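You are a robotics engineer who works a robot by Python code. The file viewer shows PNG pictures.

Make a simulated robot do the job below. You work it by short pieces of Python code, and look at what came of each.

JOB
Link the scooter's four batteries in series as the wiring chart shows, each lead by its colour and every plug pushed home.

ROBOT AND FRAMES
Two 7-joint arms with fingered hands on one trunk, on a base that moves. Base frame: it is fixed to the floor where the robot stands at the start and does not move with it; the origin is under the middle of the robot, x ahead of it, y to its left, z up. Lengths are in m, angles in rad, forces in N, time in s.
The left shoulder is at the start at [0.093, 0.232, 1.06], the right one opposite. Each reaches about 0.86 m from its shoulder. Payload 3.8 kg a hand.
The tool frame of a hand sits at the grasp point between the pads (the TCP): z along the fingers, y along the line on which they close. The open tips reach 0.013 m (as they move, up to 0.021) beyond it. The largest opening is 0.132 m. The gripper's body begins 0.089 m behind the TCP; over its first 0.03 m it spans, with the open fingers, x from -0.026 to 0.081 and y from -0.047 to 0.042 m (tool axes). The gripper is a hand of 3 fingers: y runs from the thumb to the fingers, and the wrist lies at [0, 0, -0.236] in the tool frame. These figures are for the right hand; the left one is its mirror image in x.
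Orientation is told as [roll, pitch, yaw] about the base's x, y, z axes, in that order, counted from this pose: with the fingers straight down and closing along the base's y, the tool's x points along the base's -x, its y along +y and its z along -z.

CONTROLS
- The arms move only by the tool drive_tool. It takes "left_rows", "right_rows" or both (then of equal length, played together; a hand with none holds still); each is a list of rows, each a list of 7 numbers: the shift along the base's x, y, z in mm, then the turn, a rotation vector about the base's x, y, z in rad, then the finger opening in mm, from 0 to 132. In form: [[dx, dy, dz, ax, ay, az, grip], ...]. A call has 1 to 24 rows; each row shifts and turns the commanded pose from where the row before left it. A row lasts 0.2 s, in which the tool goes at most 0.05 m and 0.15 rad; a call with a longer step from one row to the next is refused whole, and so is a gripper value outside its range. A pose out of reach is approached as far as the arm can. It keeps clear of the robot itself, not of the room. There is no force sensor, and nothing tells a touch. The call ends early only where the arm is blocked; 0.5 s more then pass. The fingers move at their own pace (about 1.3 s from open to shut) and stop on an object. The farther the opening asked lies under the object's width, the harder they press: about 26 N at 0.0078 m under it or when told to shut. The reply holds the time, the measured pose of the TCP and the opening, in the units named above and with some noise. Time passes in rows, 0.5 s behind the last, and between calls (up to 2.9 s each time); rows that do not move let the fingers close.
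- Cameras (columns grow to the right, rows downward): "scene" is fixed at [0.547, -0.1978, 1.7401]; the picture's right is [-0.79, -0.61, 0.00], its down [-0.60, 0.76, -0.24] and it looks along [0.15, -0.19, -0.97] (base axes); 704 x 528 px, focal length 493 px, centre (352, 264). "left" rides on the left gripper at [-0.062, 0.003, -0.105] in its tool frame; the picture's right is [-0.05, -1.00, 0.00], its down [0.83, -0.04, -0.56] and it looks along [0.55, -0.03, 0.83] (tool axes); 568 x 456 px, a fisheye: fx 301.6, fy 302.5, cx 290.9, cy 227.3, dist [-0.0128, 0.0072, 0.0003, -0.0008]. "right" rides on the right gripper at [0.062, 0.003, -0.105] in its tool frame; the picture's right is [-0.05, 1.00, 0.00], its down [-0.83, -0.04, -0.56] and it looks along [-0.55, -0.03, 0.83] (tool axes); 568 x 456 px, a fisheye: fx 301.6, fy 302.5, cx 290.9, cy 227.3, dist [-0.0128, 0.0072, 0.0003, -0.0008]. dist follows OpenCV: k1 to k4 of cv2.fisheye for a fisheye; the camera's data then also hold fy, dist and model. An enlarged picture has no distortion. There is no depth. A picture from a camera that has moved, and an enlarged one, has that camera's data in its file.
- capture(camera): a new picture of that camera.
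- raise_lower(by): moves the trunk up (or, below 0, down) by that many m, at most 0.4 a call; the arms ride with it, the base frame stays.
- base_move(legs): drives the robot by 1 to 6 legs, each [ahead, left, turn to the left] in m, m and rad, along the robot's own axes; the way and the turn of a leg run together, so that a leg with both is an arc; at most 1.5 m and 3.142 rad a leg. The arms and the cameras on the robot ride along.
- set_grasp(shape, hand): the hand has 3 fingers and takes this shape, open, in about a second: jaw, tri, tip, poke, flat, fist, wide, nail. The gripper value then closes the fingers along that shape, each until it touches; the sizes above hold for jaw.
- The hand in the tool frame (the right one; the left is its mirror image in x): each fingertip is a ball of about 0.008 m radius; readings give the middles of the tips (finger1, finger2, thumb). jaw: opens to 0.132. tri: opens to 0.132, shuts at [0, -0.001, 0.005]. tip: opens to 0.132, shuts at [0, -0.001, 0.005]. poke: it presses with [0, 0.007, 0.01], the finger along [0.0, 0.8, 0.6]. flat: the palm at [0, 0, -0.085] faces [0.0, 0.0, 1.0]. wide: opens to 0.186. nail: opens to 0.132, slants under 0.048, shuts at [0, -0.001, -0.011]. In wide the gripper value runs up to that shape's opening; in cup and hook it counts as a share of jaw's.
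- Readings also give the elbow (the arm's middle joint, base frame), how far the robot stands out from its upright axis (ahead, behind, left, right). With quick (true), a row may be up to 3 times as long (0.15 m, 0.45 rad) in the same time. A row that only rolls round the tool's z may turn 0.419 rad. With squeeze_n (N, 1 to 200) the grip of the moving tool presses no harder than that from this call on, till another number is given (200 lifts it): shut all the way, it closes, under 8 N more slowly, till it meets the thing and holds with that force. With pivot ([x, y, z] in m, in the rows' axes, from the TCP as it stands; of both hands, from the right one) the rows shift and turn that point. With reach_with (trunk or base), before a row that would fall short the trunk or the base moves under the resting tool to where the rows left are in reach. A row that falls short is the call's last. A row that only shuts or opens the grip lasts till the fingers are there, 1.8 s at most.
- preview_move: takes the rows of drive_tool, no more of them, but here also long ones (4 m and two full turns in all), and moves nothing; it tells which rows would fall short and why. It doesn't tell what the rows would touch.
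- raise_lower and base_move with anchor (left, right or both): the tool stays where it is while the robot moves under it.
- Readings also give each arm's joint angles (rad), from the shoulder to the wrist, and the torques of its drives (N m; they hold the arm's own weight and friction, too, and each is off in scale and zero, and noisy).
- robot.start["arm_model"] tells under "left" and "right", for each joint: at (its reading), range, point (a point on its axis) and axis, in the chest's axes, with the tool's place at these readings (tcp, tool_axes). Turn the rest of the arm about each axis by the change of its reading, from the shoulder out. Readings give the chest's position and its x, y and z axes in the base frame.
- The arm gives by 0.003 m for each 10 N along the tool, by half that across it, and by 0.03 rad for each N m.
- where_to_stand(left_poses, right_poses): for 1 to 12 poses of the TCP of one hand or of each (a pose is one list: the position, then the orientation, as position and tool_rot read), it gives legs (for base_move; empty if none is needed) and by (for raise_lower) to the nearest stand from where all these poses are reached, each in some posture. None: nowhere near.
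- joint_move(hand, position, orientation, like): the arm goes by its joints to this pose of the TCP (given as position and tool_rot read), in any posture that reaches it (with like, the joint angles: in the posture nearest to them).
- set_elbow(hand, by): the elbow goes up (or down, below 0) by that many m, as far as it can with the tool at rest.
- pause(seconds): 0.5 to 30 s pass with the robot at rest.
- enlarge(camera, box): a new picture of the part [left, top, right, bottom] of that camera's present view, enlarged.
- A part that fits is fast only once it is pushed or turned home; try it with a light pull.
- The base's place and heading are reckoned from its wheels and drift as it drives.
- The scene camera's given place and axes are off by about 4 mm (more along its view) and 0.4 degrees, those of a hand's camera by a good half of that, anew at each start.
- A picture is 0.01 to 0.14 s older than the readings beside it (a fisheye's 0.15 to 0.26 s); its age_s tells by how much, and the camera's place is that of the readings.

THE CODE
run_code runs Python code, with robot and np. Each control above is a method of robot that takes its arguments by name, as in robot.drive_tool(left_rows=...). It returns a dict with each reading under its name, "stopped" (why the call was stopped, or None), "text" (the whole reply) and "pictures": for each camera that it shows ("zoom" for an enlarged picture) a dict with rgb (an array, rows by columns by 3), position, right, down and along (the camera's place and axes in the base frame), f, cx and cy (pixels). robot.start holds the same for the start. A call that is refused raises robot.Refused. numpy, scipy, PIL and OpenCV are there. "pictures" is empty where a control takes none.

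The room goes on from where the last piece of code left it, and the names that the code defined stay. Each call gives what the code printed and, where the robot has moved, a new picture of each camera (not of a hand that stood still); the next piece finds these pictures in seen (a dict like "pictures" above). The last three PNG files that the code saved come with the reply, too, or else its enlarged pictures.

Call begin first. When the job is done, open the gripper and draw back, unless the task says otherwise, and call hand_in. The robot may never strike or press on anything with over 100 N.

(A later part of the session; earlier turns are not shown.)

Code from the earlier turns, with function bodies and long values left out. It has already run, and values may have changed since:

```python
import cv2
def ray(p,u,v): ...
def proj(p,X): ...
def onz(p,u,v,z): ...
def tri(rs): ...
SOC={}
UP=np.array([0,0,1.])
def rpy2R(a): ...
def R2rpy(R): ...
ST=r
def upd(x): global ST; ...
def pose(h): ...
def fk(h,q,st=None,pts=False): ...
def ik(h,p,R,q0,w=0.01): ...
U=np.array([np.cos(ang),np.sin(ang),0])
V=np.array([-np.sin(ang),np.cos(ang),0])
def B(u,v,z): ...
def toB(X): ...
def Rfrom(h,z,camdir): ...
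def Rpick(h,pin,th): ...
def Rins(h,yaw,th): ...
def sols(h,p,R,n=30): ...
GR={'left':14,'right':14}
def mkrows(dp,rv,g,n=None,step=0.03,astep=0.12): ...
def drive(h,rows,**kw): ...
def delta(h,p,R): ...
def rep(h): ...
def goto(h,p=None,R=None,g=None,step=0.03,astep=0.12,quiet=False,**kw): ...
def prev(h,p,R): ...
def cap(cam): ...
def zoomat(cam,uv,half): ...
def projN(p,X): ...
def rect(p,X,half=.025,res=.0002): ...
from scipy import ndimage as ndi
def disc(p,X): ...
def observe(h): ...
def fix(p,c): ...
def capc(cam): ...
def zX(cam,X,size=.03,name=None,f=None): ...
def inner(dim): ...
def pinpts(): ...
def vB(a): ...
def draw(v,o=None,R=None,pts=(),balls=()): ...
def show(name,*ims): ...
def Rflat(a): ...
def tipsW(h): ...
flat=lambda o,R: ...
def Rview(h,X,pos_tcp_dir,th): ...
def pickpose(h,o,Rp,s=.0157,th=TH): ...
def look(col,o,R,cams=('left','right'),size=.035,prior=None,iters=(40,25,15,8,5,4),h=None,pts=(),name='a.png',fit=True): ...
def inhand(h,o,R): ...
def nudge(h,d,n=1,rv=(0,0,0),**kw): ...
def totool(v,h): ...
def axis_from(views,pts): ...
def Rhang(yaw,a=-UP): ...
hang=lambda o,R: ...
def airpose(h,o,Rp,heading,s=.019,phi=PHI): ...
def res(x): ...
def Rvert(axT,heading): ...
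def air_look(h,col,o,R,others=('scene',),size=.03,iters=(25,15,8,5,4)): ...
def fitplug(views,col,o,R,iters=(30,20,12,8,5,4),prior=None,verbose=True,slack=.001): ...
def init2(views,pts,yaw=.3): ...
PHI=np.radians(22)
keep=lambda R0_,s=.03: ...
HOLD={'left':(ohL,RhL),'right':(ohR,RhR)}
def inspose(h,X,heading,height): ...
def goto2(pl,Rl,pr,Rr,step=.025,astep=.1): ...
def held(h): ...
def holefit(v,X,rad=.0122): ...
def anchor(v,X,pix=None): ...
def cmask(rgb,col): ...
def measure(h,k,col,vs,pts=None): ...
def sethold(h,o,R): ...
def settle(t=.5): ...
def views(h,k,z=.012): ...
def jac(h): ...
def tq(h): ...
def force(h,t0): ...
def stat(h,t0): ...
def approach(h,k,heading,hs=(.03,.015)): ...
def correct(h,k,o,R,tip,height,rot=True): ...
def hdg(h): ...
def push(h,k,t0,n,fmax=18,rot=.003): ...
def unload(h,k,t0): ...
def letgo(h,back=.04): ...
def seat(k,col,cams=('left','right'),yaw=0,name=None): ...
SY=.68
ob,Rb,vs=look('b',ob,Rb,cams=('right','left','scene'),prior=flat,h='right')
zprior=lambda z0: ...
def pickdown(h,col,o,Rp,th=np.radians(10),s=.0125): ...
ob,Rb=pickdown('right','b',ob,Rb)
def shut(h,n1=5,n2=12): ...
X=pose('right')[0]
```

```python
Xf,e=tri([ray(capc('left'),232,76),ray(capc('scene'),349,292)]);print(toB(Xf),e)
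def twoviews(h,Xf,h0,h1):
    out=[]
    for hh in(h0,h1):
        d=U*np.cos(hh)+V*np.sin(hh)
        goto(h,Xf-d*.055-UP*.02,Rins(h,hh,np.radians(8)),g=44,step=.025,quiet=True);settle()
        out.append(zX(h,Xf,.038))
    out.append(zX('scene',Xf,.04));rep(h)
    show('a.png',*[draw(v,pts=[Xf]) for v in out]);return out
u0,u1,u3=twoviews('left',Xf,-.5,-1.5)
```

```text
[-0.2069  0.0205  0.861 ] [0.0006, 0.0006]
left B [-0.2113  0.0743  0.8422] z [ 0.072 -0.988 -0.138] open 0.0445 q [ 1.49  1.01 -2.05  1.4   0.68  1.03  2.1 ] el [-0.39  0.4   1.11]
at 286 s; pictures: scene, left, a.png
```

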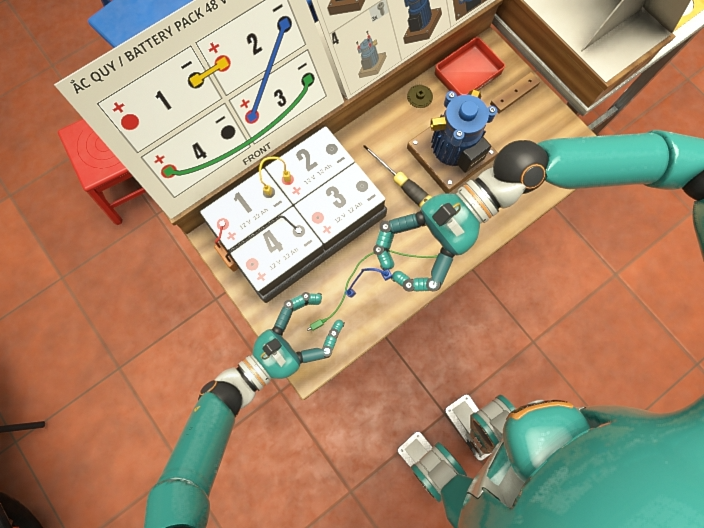

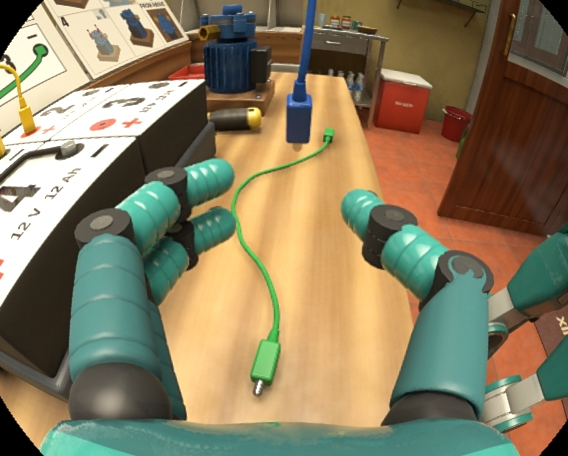

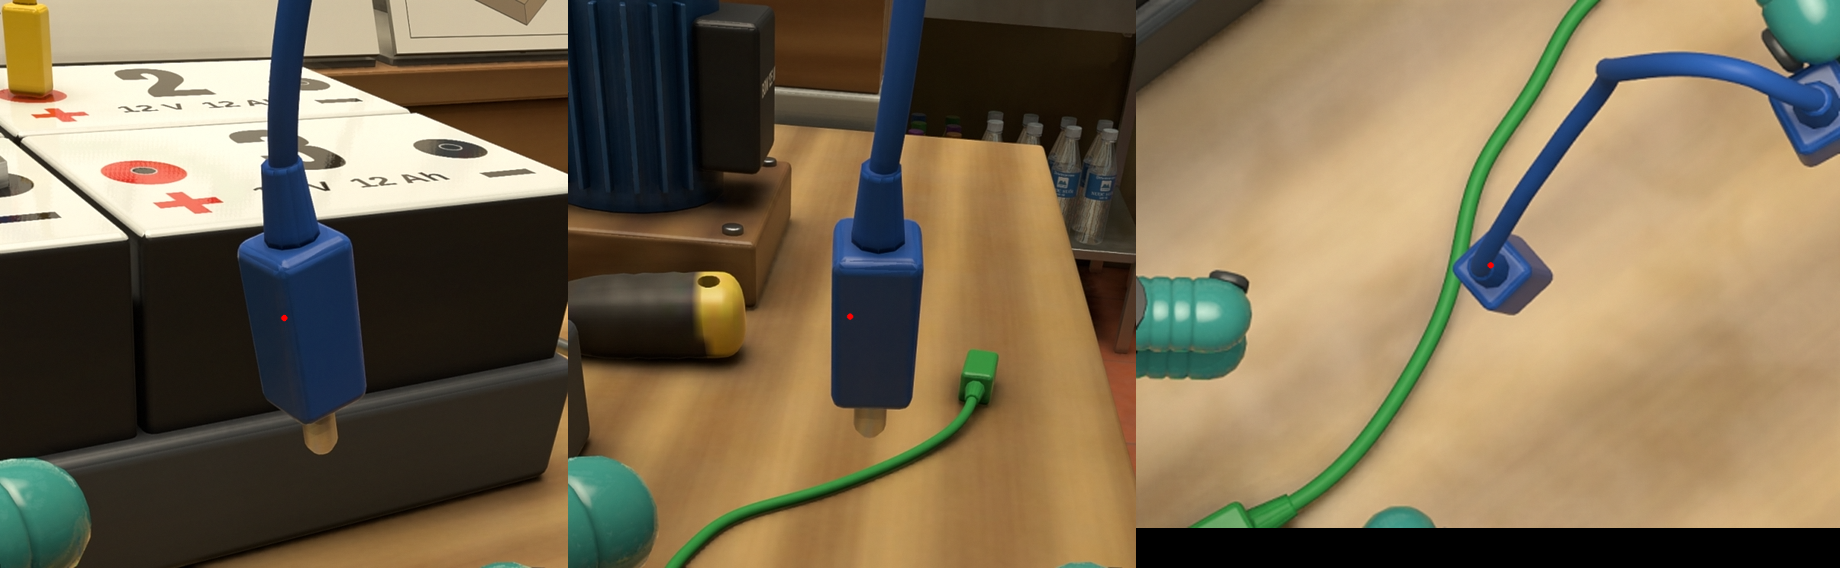

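```python
of,Rf=init2([u0,u1],[((284,165),(321,449)),((882-568,168),(870-568,432))],yaw=0.)
of,Rf=fitplug([u1,u0,u3],'b',of,Rf,iters=(15,10,8,5,4))
def around(h,col,of,Rf,heading,uside):
    p,R,hd=airpose(h,of,Rf,heading,s=.018,phi=PHI);print('target',toB(p),vB(R[:,2]))
    goto(h,p-R[:,2]*.025,R,g=34,step=.015,quiet=True);settle()
    goto(h,p,R,g=28,step=.01);settle()
    X=of-Rf[:,0]*.012;vs=[zX(h,X,.03),zX('scene',X,.04)]
    o1,R1=fitplug(vs+[uside],col,of,Rf,iters=(20,12,8,5,4));inhand(h,o1,R1)
    show('a.png',*[draw(v,o1,R1,balls=tipsW(h)) for v in vs]);return o1,R1
o1,R1=around('left','b',of,Rf,-1.5,u0);print(ST['right_opening'])
```

```text
init [0.0002, 0.0002] [0.0003, 0.0003] 0.0443 [-0.018 -0.222 -0.975]
fit n [68 70  9] med 0.59 front [-0.2108  0.0183  0.8497] axis [-0.017 -0.225 -0.974] y [ 0.993  0.11  -0.043] off [[1.9, 0.1], [-0.3, -0.5]]
target [-0.2109  0.0266  0.868 ] [ 0.102 -0.982 -0.16 ]
left B [-0.2114  0.0245  0.8671] z [ 0.099 -0.981 -0.164] open 0.0279 q [ 1.55  1.02 -2.    1.56  0.75  0.83  2.12] el [-0.38  0.39  1.13]
  err mm [1.  1.9 0.9] rad [-0.005 -0.001  0.003]
fit n [34 16 71] med 0.47 front [-0.2102  0.0179  0.8519] axis [ 0.036 -0.255 -0.966] y [0.993 0.12  0.005] off [[-2.4, -1.6], [1.6, 2.3]]
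tips in plug frame mm (x to pin) [[-24.1, 22.2, 7.2], [-2.2, 20.4, -2.2], [-16.4, -23.6, 1.5]] G [-17.7  -0.3  -5.4] axis in tool [0.909 0.051 0.413]
0.0054
at 289 s; pictures: scene, left, a.png
```

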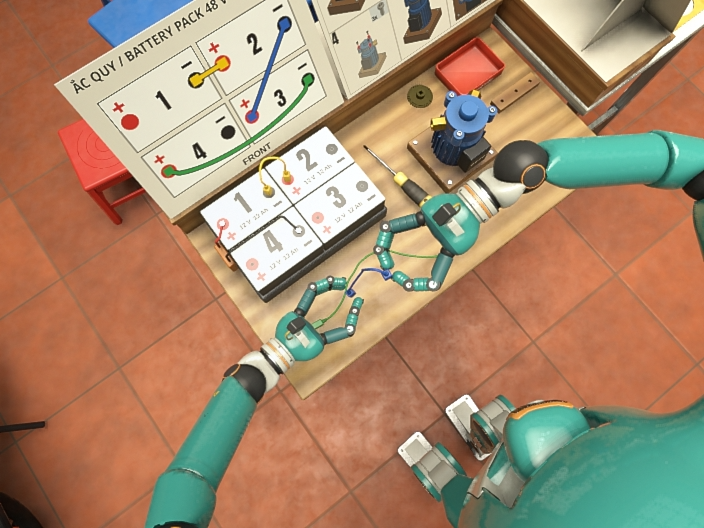

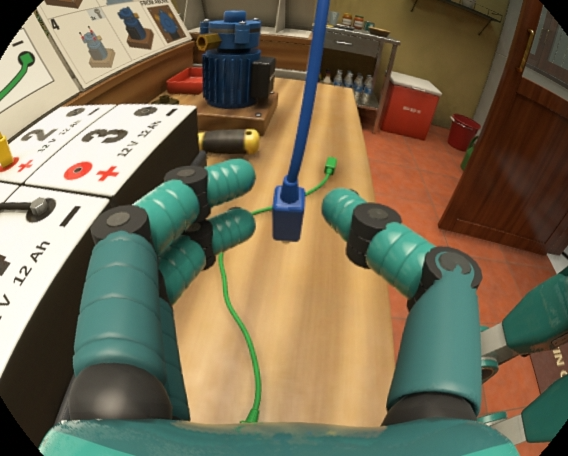

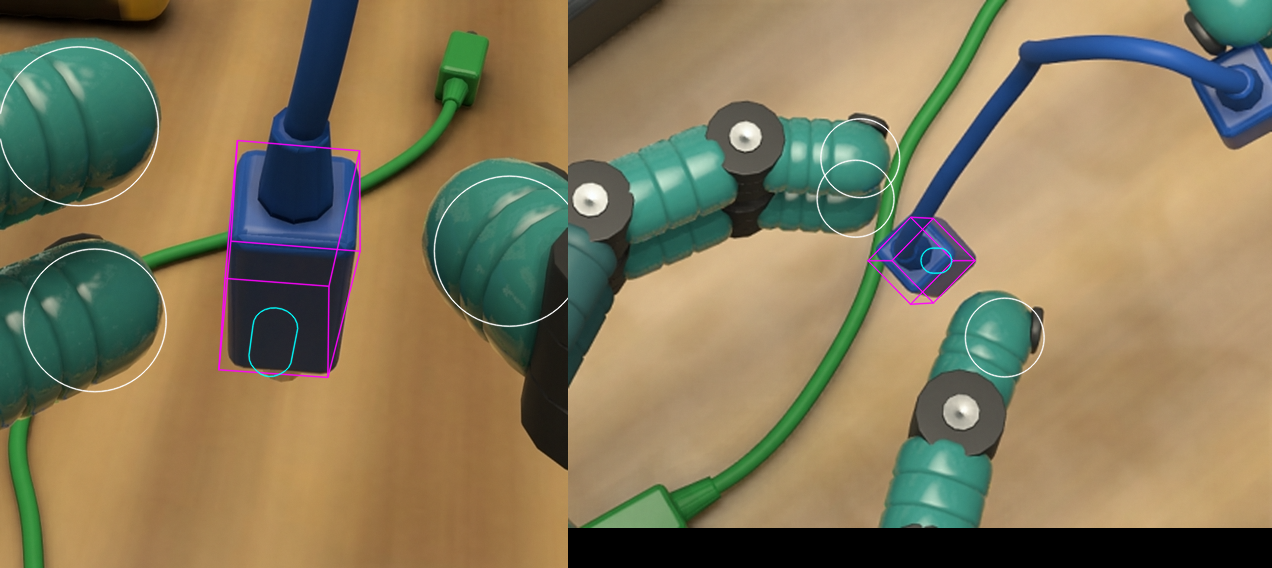

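```python
def cmask(rgb,col):
    im=cv2.GaussianBlur(np.ascontiguousarray(rgb).astype(np.uint8),(5,5),0);hsv=cv2.cvtColor(im,cv2.COLOR_RGB2HSV).astype(float);H=hsv[...,0]*2;S=hsv[...,1]/255
    r_,g_,b_=[im[...,i].astype(float) for i in range(3)]
    m={'y':(H>38)&(H<60)&(S>SY),'b':(b_>r_+1)&(b_>g_+1),'g':(g_>r_+4)&(g_>b_*1.22+3)&(H<146)}[col]
    fing=((H>150)&(H<195)&(S>.25))
    return ndi.binary_closing(m,iterations=1),fing
X=of-Rf[:,0]*.012;vs=[zX('left',X,.03),zX('scene',X,.04)]
o1,R1=fitplug(vs+[u0],'b',of,Rf,iters=(20,12,8,5,4));inhand('left',o1,R1)
show('a.png',*[draw(v,o1,R1,balls=tipsW('left')) for v in vs])
```

```text
fit n [67 26 71] med 0.77 front [-0.2106  0.0177  0.8519] axis [ 0.015 -0.242 -0.97 ] y [ 0.991  0.132 -0.017] off [[-0.2, -1.6], [1.3, 2.4]]
tips in plug frame mm (x to pin) [[-24.7, 22.0, 7.1], [-2.6, 20.9, -2.0], [-16.0, -23.5, 0.8]] G [-17.6  -0.1  -5.7] axis in tool [0.917 0.032 0.398]
at 289 s; pictures: a.png
```

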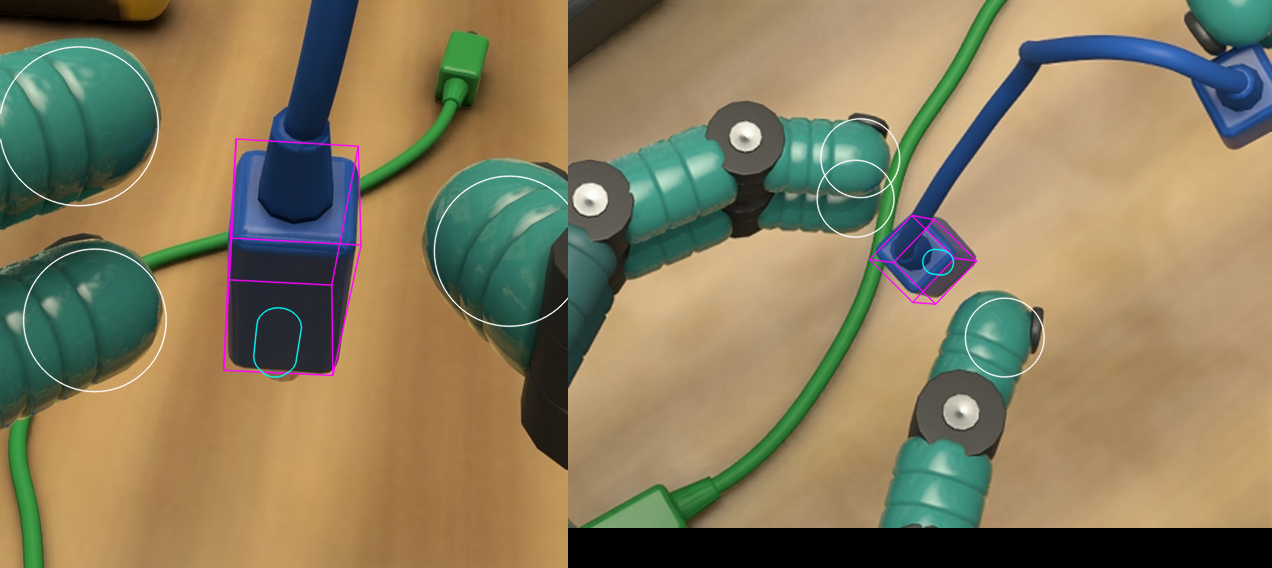

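```python
nudge('left',-R1[:,2]*.0021-R1[:,0]*.0026,2);settle()
o1,R1=fitplug([zX('left',X,.03),zX('scene',X,.04),u0],'b',o1,R1,iters=(12,8,5,4));inhand('left',o1,R1)
shut('left')
goto2(B(-.24,.05,.95),Rins('left',-1.3,np.radians(20)),B(-.245,-.05,.96),Rins('right',1.4,np.radians(15)),step=.015)
settle()
pl_,Rl_=pose('left')
a1=zX('right',pl_-UP*.008,.035);a2=zX('left',pl_,.03)
show('a.png',a1['rgb'],a2['rgb']);print(ST['right_opening'],ST['left_opening'])
```

```text
fit n [64 23 71] med 0.72 front [-0.2102  0.0176  0.8519] axis [ 0.013 -0.242 -0.97 ] y [ 0.992  0.128 -0.019] off [[0.2, -1.0], [1.4, 2.5]]
tips in plug frame mm (x to pin) [[-27.5, 22.5, 4.6], [-5.4, 21.3, -4.5], [-18.7, -23.0, -1.5]] G [-20.3   0.3  -8.1] axis in tool [0.917 0.03  0.398]
0.0076 [[-0.0117, 0.0096, 0.0045], [0.0115, 0.0121, 0.0059], [0.0, -0.015, 0.0043]]
0.007 [[-0.0117, 0.0096, 0.0045], [0.0119, 0.0114, 0.0046], [-0.0008, -0.0131, 0.0039]]
left B [-0.242   0.0504  0.9508] z [ 0.257 -0.903 -0.344] open 0.007 q [ 1.77  1.36 -1.99  2.06  0.83  0.36  2.09] el [-0.44  0.45  1.22]
  err [ 1.8 -0.8 -0.8] [-0.002  0.001 -0.006]
right B [-0.2443 -0.0496  0.9584] z [ 0.163  0.953 -0.256] open 0.0051 q [ 0.9   1.04 -0.78  1.96  2.12 -0.52  0.55] el [-0.47 -0.5   1.02]
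  err [-0.8 -0.2  1.6] [-0.002  0.003 -0.002]
0.0051 0.007
at 294 s; pictures: scene, right, left, a.png
```

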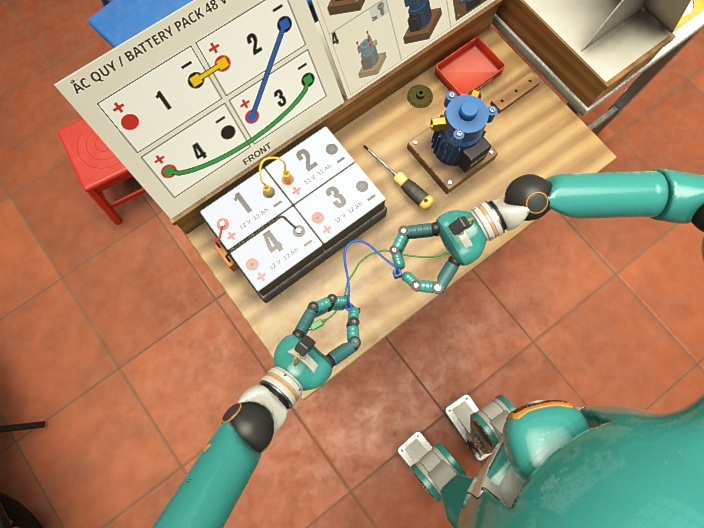

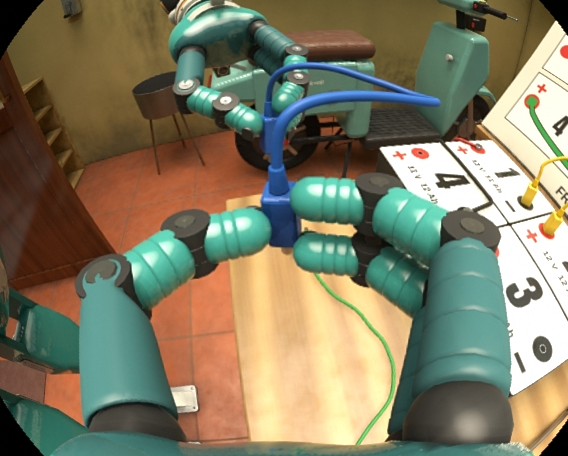

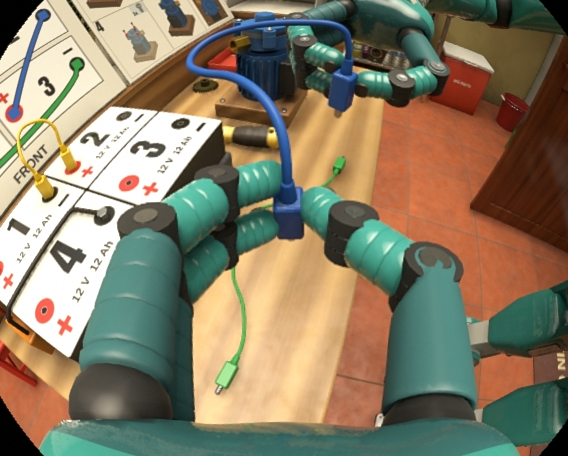

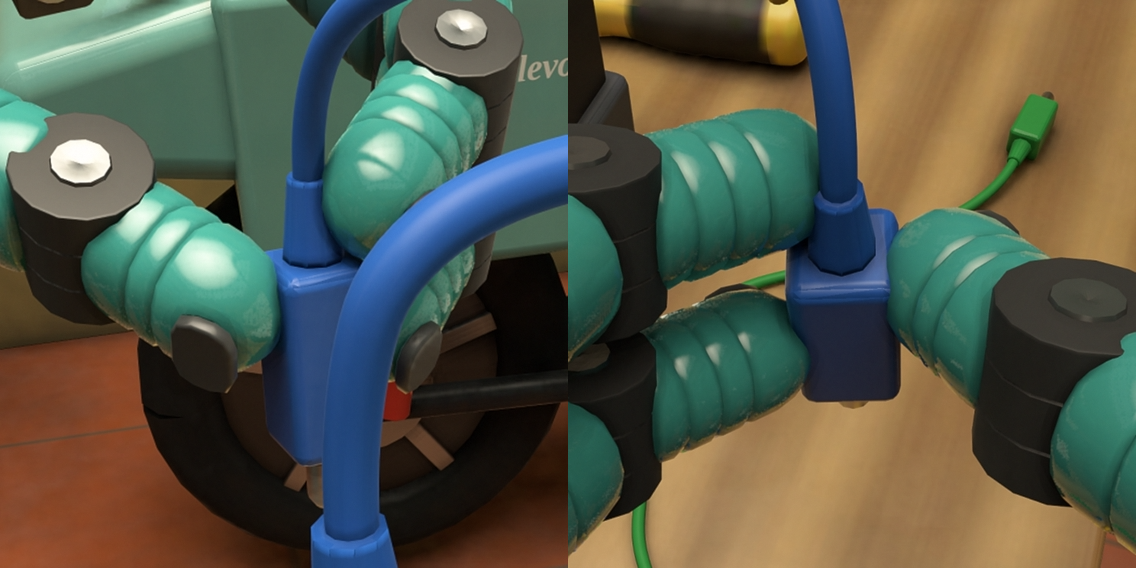

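```python
def fithold(h,col,a_own,a_oth,pts,heading):
    o,R=init2([a_oth,a_own],pts,yaw=heading+np.pi/2);t=o+R[:,0]*.0088;a=R[:,0].copy()
    o,R=fitplug([a_own,a_oth],col,o,R,iters=(12,8,5,4),prior=lambda o,R:list((o+R[:,0]*.0088-t)/.001)+list((R[:,0]-a)/.03))
    HOLD[h]=inhand(h,o,R);show('b.png',draw(a_oth,o,R),draw(a_own,o,R))
fithold('left','b',a2,a1,[((305,181),(323,501)),((271,200),(285,402))],-1.3)
goto2(B(-.24,.04,1.04),Rvert(HOLD['left'][1][:,0],-1.45),B(-.235,-.02,.875),Rins('right',1.4,np.radians(12)),step=.015)
GR['right']=44
drive('right',[[0,0,0,0,0,0,44]],squeeze_n=200)
nudge('right',-pose('right')[1][:,2]*.065,4)
upd(robot.set_grasp(shape='tip',hand='right'))
drive('right',[[0,0,0,0,0,0,44]]);settle(2)
```

```text
init [0.0, 0.0] [0.0, 0.0] 0.0445 [-0.059 -0.116 -0.991]
fit n [29 19] med 0.31 front [-0.2406  0.0432  0.9262] axis [-0.077 -0.09  -0.993] y [ 0.951  0.291 -0.1  ] off [[-0.0, 0.0]]
tips in plug frame mm (x to pin) [[-34.3, 7.1, 3.4], [-12.9, 11.3, -5.9], [-22.3, -14.4, -2.1]] G [-25.8  -1.4  -8.7] axis in tool [ 0.911 -0.099  0.401]
left B [-0.2395  0.0404  1.0403] z [ 0.106 -0.909 -0.402] open 0.007 q [ 2.28  1.32 -2.31  2.    0.53  0.55  2.48] el [-0.44  0.42  1.3 ]
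  err [-0.6 -0.2 -0.3] [-0.002 -0.001  0.004]
right B [-0.2337 -0.0223  0.8769] z [ 0.166  0.963 -0.21 ] open 0.0051 q [ 0.79  0.81 -0.78  1.75  2.14 -0.56  0.29] el [-0.48 -0.46  0.95]
  err [-0.7  2.6 -1.9] [-0.    -0.006  0.001]
at 305 s; pictures: scene, right, left, b.png
```

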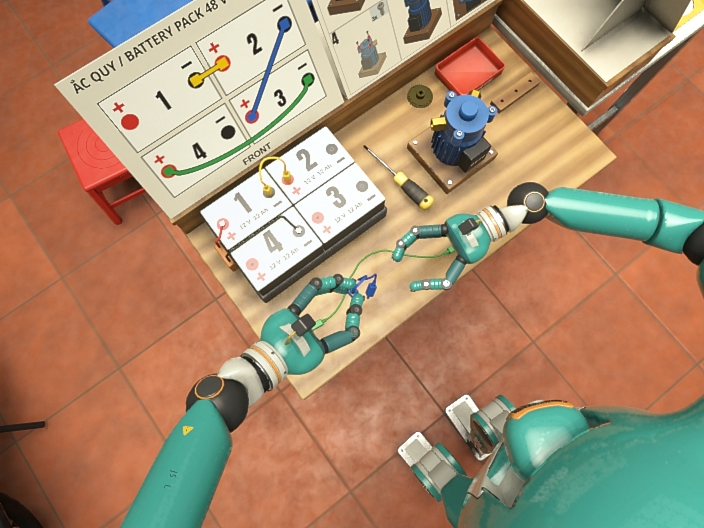

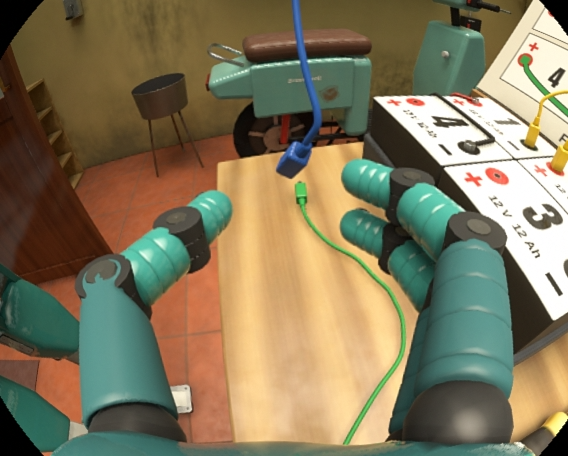

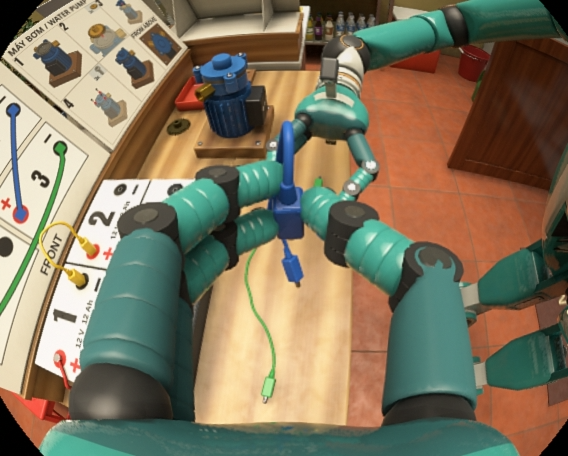

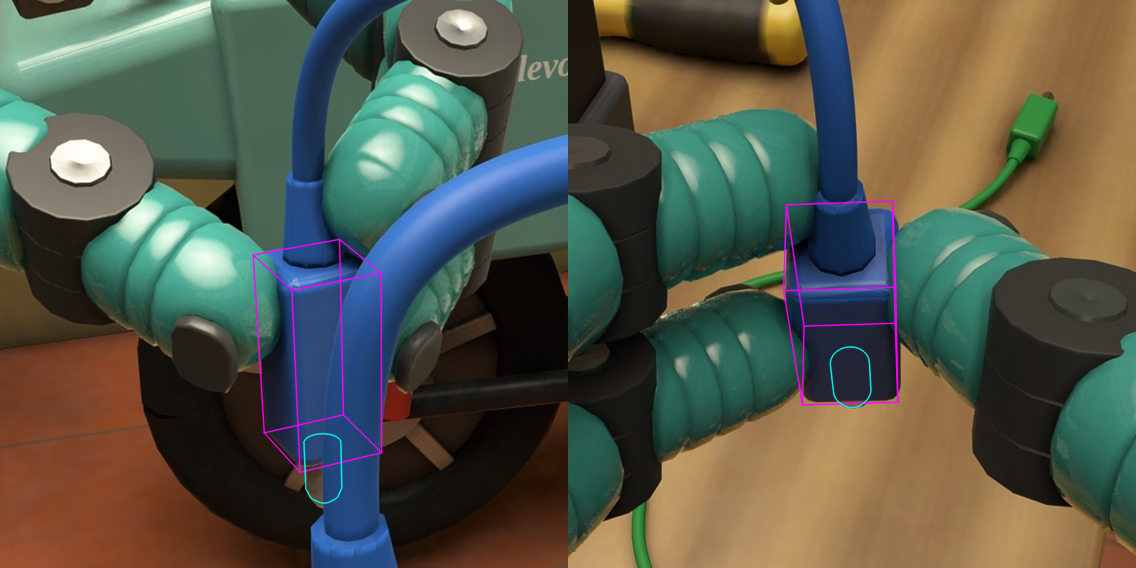

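```python
Xf,e=tri([ray(capc('right'),294,160),ray(capc('left'),292,268),ray(capc('scene'),371,290)]);print(toB(Xf),e)
u0,u1,u3=twoviews('right',Xf,.6,1.7)
u4=zX('left',Xf,.04);show('b.png',u4['rgb'])
```

```text
[-0.2282 -0.0125  0.8698] [0.0001, 0.0006, 0.0007]
right B [-0.2202 -0.0672  0.8515] z [-0.123  0.982 -0.143] open 0.0436 q [ 1.52  0.84 -1.98  1.27  0.51  1.07  2.27] el [-0.36 -0.41  1.1 ]
at 316 s; pictures: scene, right, a.png, b.png
```

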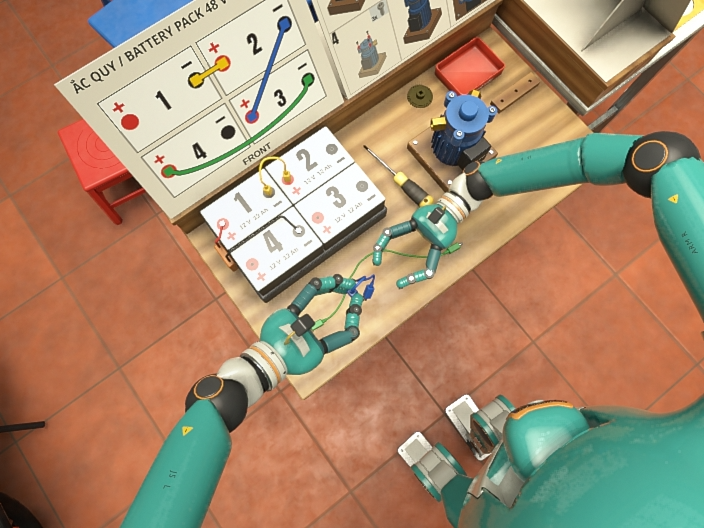

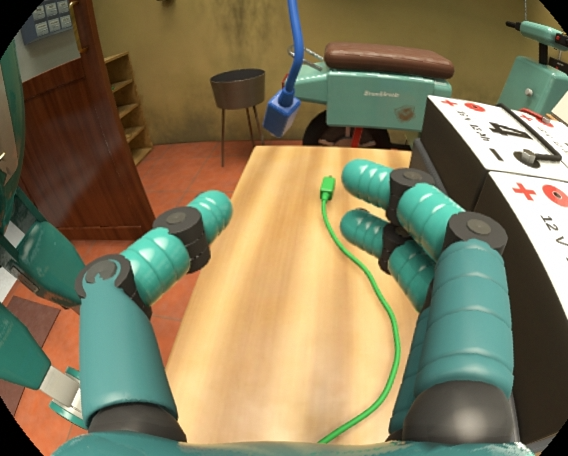

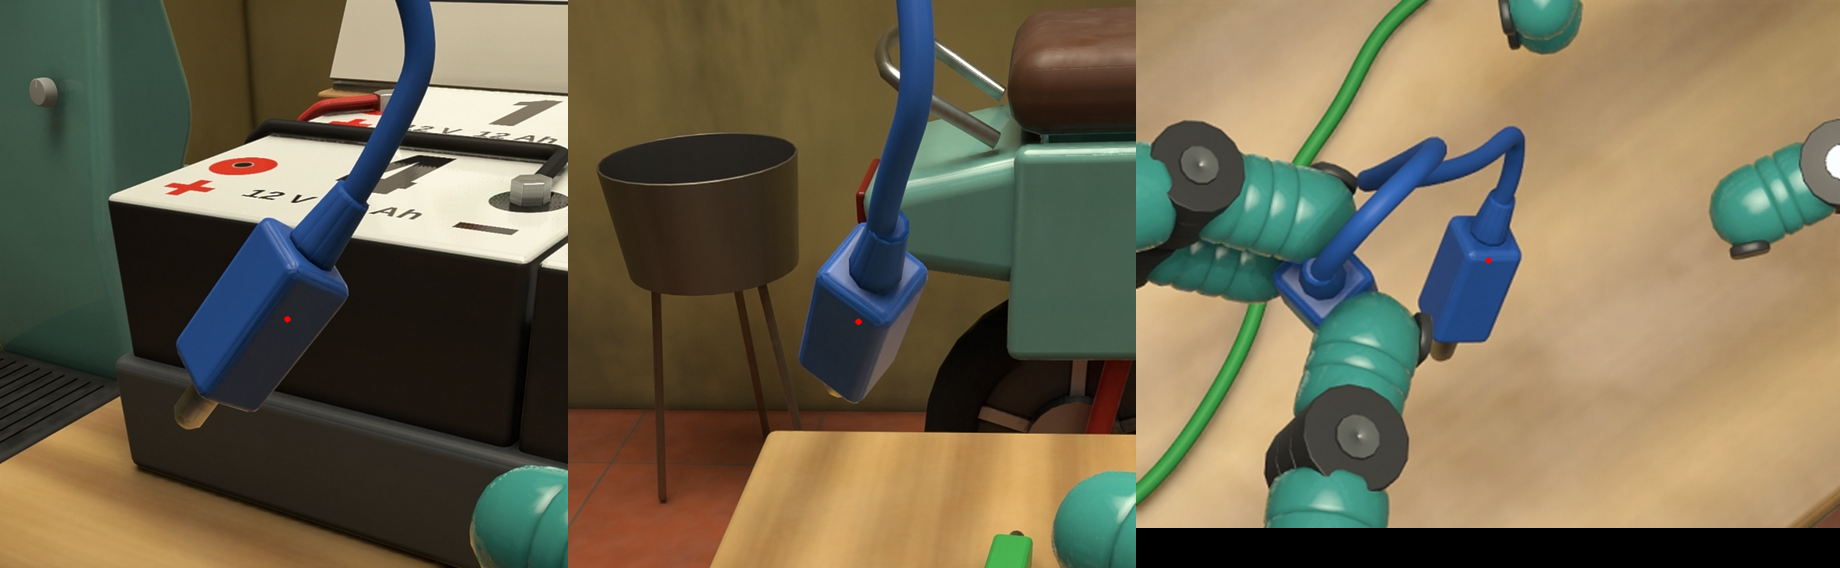

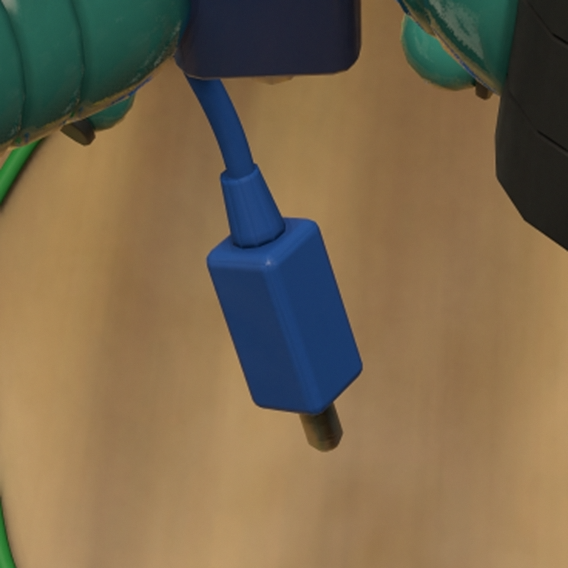

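```python
of,R_=init2([u0,u3,u4],[((349,196),(187,423)),((1499-1136,202),(1442-1136,355)),((239,171),(326,445))])
for yw in(0.3,.8):
    of,Rf=fitplug([u1,u0,u3,u4],'b',of,Rhang(yw,R_[:,0]),iters=(20,15,10,8,5,4))
show('a.png',*[draw(v,of,Rf) for v in(u0,u1,u3)])
for hh in(.7,2.3):
    p,R,hd=airpose('right',of,Rf,hh,s=.018,phi=PHI);print(toB(p),'z',vB(R[:,2]),'y',vB(R[:,1]),'wrist',toB(p-R[:,2]*.236));print(ik('right',p,R,np.array(ST['right_joint angles'])));prev('right',p,R)
```

```text
init [0.0003, 0.0008, 0.0007] [0.0005, 0.0002, 0.0004] 0.0443 [-0.3    0.552 -0.778]
fit n [39 69 45 71] med 0.7 front [-0.2331 -0.001   0.8594] axis [-0.31   0.569 -0.762] y [ 0.829 -0.231 -0.509] off [[-0.4, -0.7], [-1.0, 0.3], [0.1, 0.8]]
fit n [39 69 45 71] med 0.71 front [-0.2331 -0.001   0.8594] axis [-0.311  0.569 -0.762] y [0.467 0.789 0.399] off [[-0.4, -0.7], [-1.0, 0.3], [0.1, 0.8]]
[-0.2289 -0.0153  0.8728] z [0.316 0.945 0.085] y [ 0.828 -0.231 -0.511] wrist [-0.3036 -0.2382  0.8527]
(array([ 1.2959,  0.8977, -1.7538,  1.6729,  1.1389,  0.7682,  2.1054]), np.float64(0.00023952344159591552))
every row is in reach
right fingertips at the last pose, as now bent (base frame): [[0.652, -0.368, 0.866], [0.643, -0.36, 0.846], [0.601, -0.338, 0.887]]
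[-0.2237 -0.013   0.8723] z [-0.884  0.428  0.188] y [0.467 0.789 0.399] wrist [-0.0151 -0.114   0.8279]
(array([ 1.4585,  0.2766, -1.6533,  0.3703,  0.0031,  1.9971,  2.2154]), np.float64(0.4180342827789338))
right hand would fall short: row 4, 5, 6, 7, 8 (row 4: the arm is stretched; short by 0.005 m and 0.105 rad; the last pose is in reach with the trunk moved by -0.3 m; with reach_with the robot looks for a place from which the rows are in reach)
right fingertips at the last pose, as now bent (base frame): [[0.642, -0.336, 0.894], [0.646, -0.326, 0.872], [0.605, -0.371, 0.859]]
at 320 s; pictures: scene, a.png
```

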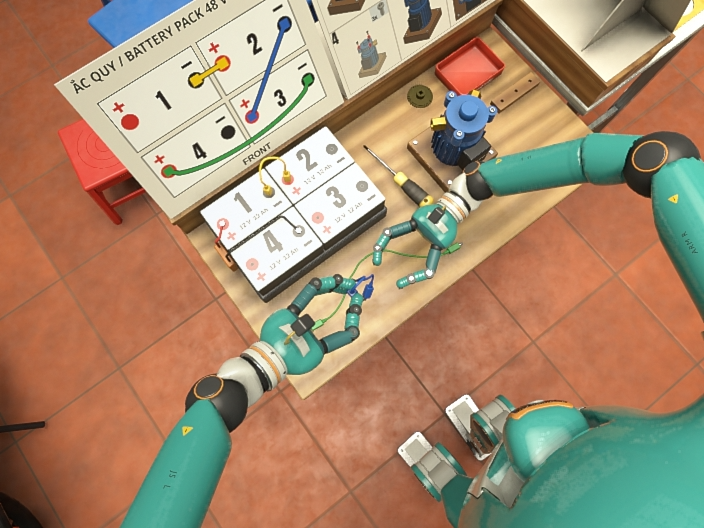

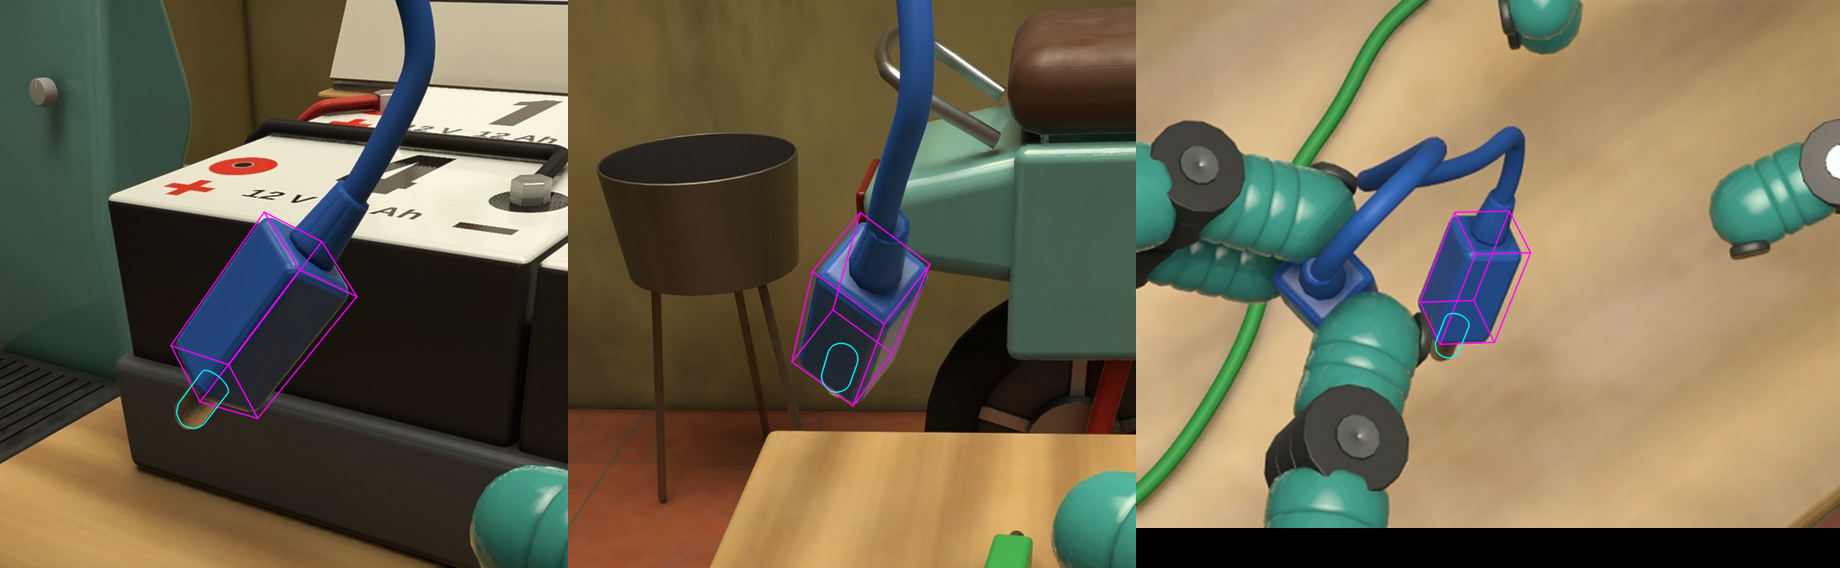

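```python
o1,R1=around('right','b',of,Rf,.7,u4)
```

```text
target [-0.2289 -0.0153  0.8728] [0.316 0.945 0.085]
right B [-0.2284 -0.0148  0.874 ] z [0.32  0.943 0.087] open 0.0268 q [ 1.25  0.9  -1.7   1.67  1.1   0.73  2.12] el [-0.41 -0.45  1.04]
  err mm [-0.6 -0.3 -1.2] rad [-0.005 -0.002  0.004]
fit n [49 23 72] med 0.32 front [-0.2332  0.0015  0.8605] axis [-0.321  0.601 -0.732] y [0.501 0.764 0.407] off [[-1.5, -0.0], [0.3, -0.9]]
tips in plug frame mm (x to pin) [[-31.7, 5.5, 21.2], [-8.3, -3.8, 22.3], [-19.0, -1.6, -23.5]] G [-22.6  -7.6  -0.1] axis in tool [-0.916 -0.028  0.4  ]
at 326 s; pictures: scene, right, a.png
```

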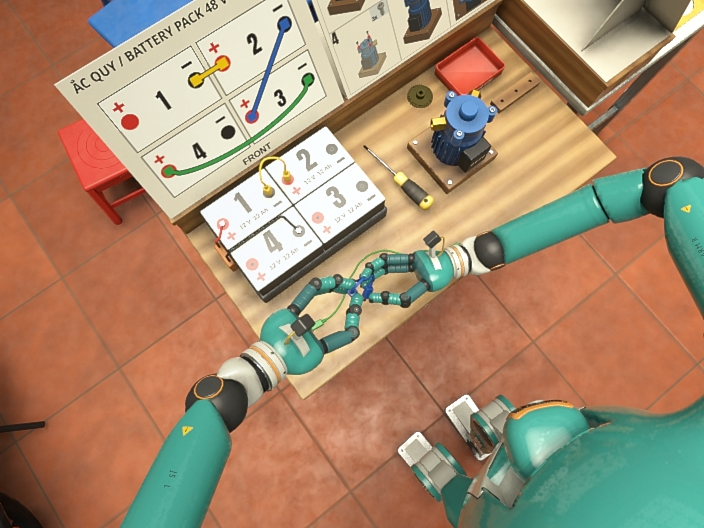

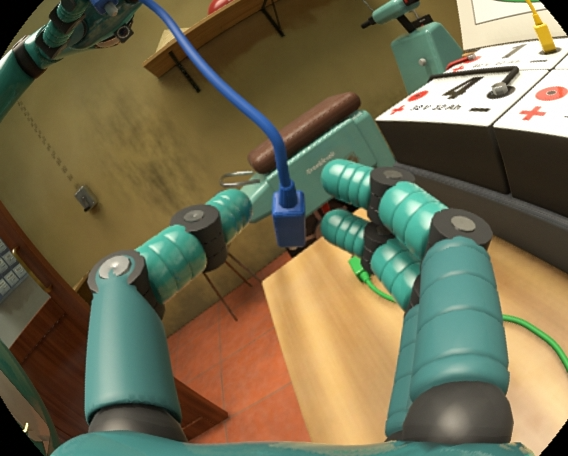

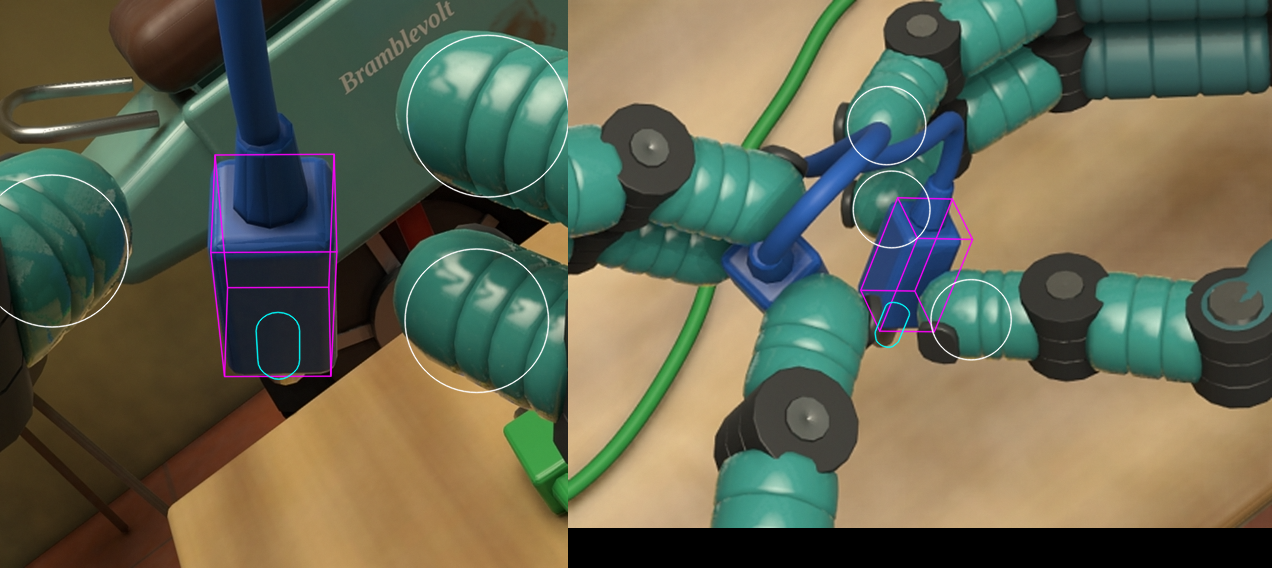

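```python
nudge('right',R1[:,0]*.0014-R1[:,1]*.0003)
shut('right')
goto2(B(-.245,.06,.95),Rvert(HOLD['left'][1][:,0],-1.1),B(-.235,-.06,.94),Rins('right',1.2,np.radians(22)),step=.015)
settle()
pr,_=pose('right')
a1=zX('left',pr-UP*.008,.035);a2=zX('right',pr,.03)
show('a.png',a1['rgb'],a2['rgb']);print(ST['right_opening'],ST['left_opening'])
```

```text
0.0073 [[0.0119, 0.0077, 0.0062], [-0.0125, 0.0115, 0.0052], [-0.0001, -0.0152, 0.0052]]
0.0053 [[0.0115, 0.0082, 0.0051], [-0.0116, 0.0097, 0.0054], [0.0005, -0.0132, 0.004]]
left B [-0.244   0.0599  0.9512] z [ 0.424 -0.815 -0.396] open 0.0061 q [ 1.18  1.44 -1.26  2.24  0.91 -0.09  1.89] el [-0.49  0.5   1.14]
  err [-1.   0.4 -1.2] [ 0.005  0.003 -0.009]
right B [-0.2362 -0.0598  0.9384] z [ 0.337  0.863 -0.376] open 0.0052 q [ 1.35  1.24 -1.41  2.11  1.19 -0.06  1.7 ] el [-0.44 -0.51  1.13]
  err [ 1.1 -0.5  1.6] [ 0.001 -0.002  0.002]
0.0052 0.0061
at 332 s; pictures: scene, right, left, a.png
```

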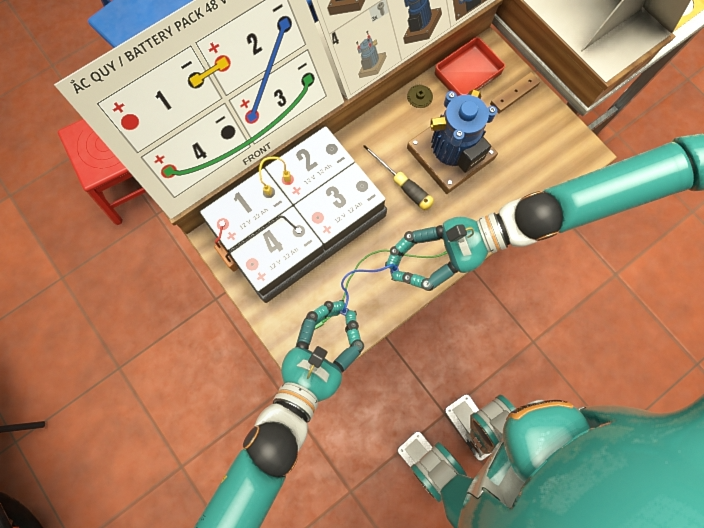

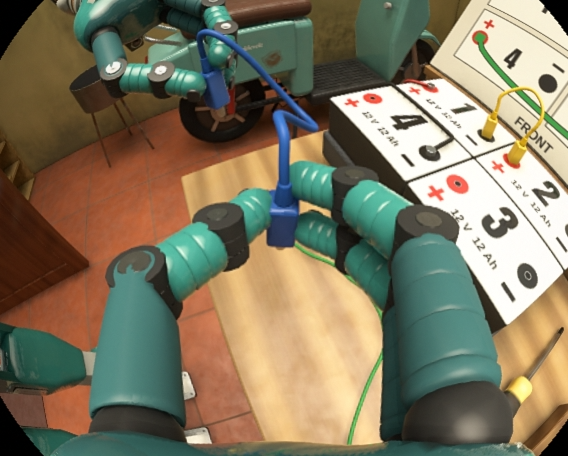

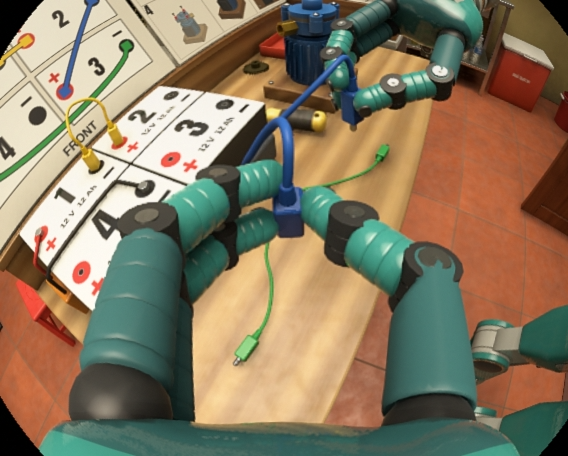

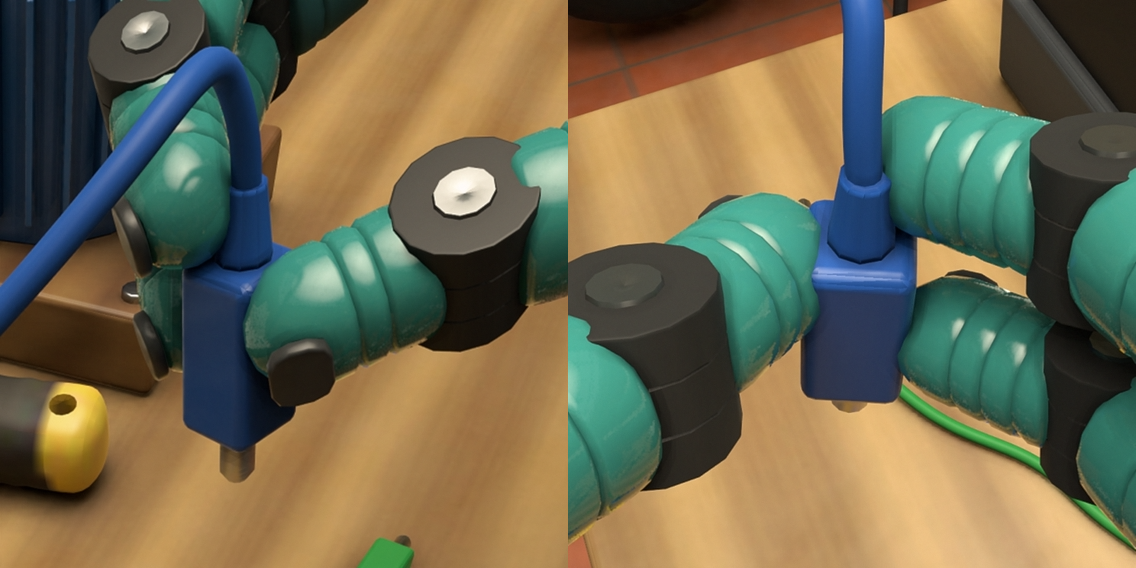

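```python
fithold('right','b',a2,a1,[((248,186),(237,477)),((864-568,184),(849-568,405))],1.2)
pl,Rl=inspose('left',B(-.06,-.005,.8392),-.9,.07);pr,Rr=inspose('right',SOC['2-'],.55,.07)
goto2(pl,Rl,pr,Rr)
settle()
pl,Rl=inspose('left',B(-.06,-.005,.8392),-.9,.04);pr,Rr=inspose('right',SOC['2-'],.55,.016)
goto2(pl,Rl,pr,Rr,step=.01)
settle()
vs=views('right','2-');o,R,tip=measure('right','2-','b',vs)
```

```text
init [0.0, 0.0] [0.0002, 0.0002] 0.0443 [-0.112  0.025 -0.993]
fit n [32 28] med 0.29 front [-0.2366 -0.0548  0.916 ] axis [-0.132  0.006 -0.991] y [-0.907  0.402  0.123] off [[0.6, -0.2]]
tips in plug frame mm (x to pin) [[-32.9, -5.6, 3.8], [-11.1, -10.6, -3.9], [-20.1, 13.7, -2.1]] G [-23.6   0.6  -8.7] axis in tool [-0.935 -0.123  0.333]
left B [-0.0642 -0.001   0.9299] z [ 0.564 -0.72  -0.404] open 0.0061 q [ 1.39  0.98 -1.3   1.64  1.03 -0.2   1.85] el [-0.38  0.39  1.1 ]
  err [-0.3 -0.2  3.8] [-0.001 -0.004  0.005]
right B [ 0.0446 -0.1298  0.9313] z [ 0.803  0.495 -0.332] open 0.0052 q [ 1.2   0.77 -0.9   1.32  0.76 -0.34  1.87] el [-0.39 -0.42  1.03]
  err [-0.3 -2.1  0.4] [-0.003  0.001 -0.001]
left B [-0.0668 -0.0009  0.9056] z [ 0.564 -0.72  -0.404] open 0.0061 q [ 1.33  0.94 -1.28  1.6   0.99 -0.18  1.84] el [-0.39  0.39  1.08]
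  err [ 2.1 -1.  -1.9] [-0.001 -0.004  0.005]
right B [ 0.0457 -0.1329  0.8795] z [ 0.803  0.491 -0.339] open 0.0052 q [ 1.16  0.71 -0.92  1.21  0.74 -0.24  1.82] el [-0.4  -0.41  1.01]
  err [-0.6  1.2 -1.8] [ 0.01  -0.003 -0.002]
hole seen off by [-1.8  0.9] n 95
hole seen off by [-2.1 -0.4] n 81
hole seen off by [-0.3  0.1] n 36
fit n [38 28  9] med 0.59 front [ 0.0506 -0.1293  0.8551] axis [-0.013  0.015 -1.   ] y [-0.553  0.833  0.02 ] off [[-0.2, -0.1], [0.0, -0.0]]
tip-hole mm [0.7 0.3 7.1] front-hole [ 0.8  0.2 15.9] axis [-0.013  0.015 -1.   ]
tips in plug frame mm (x to pin) [[-34.9, -6.0, 3.1], [-13.3, -11.4, -4.8], [-21.6, 13.0, -2.3]] G [-25.5   0.2  -9.2] axis in tool [-0.93  -0.151  0.335]
at 338 s; pictures: scene, right, left, b.png, a.png
```

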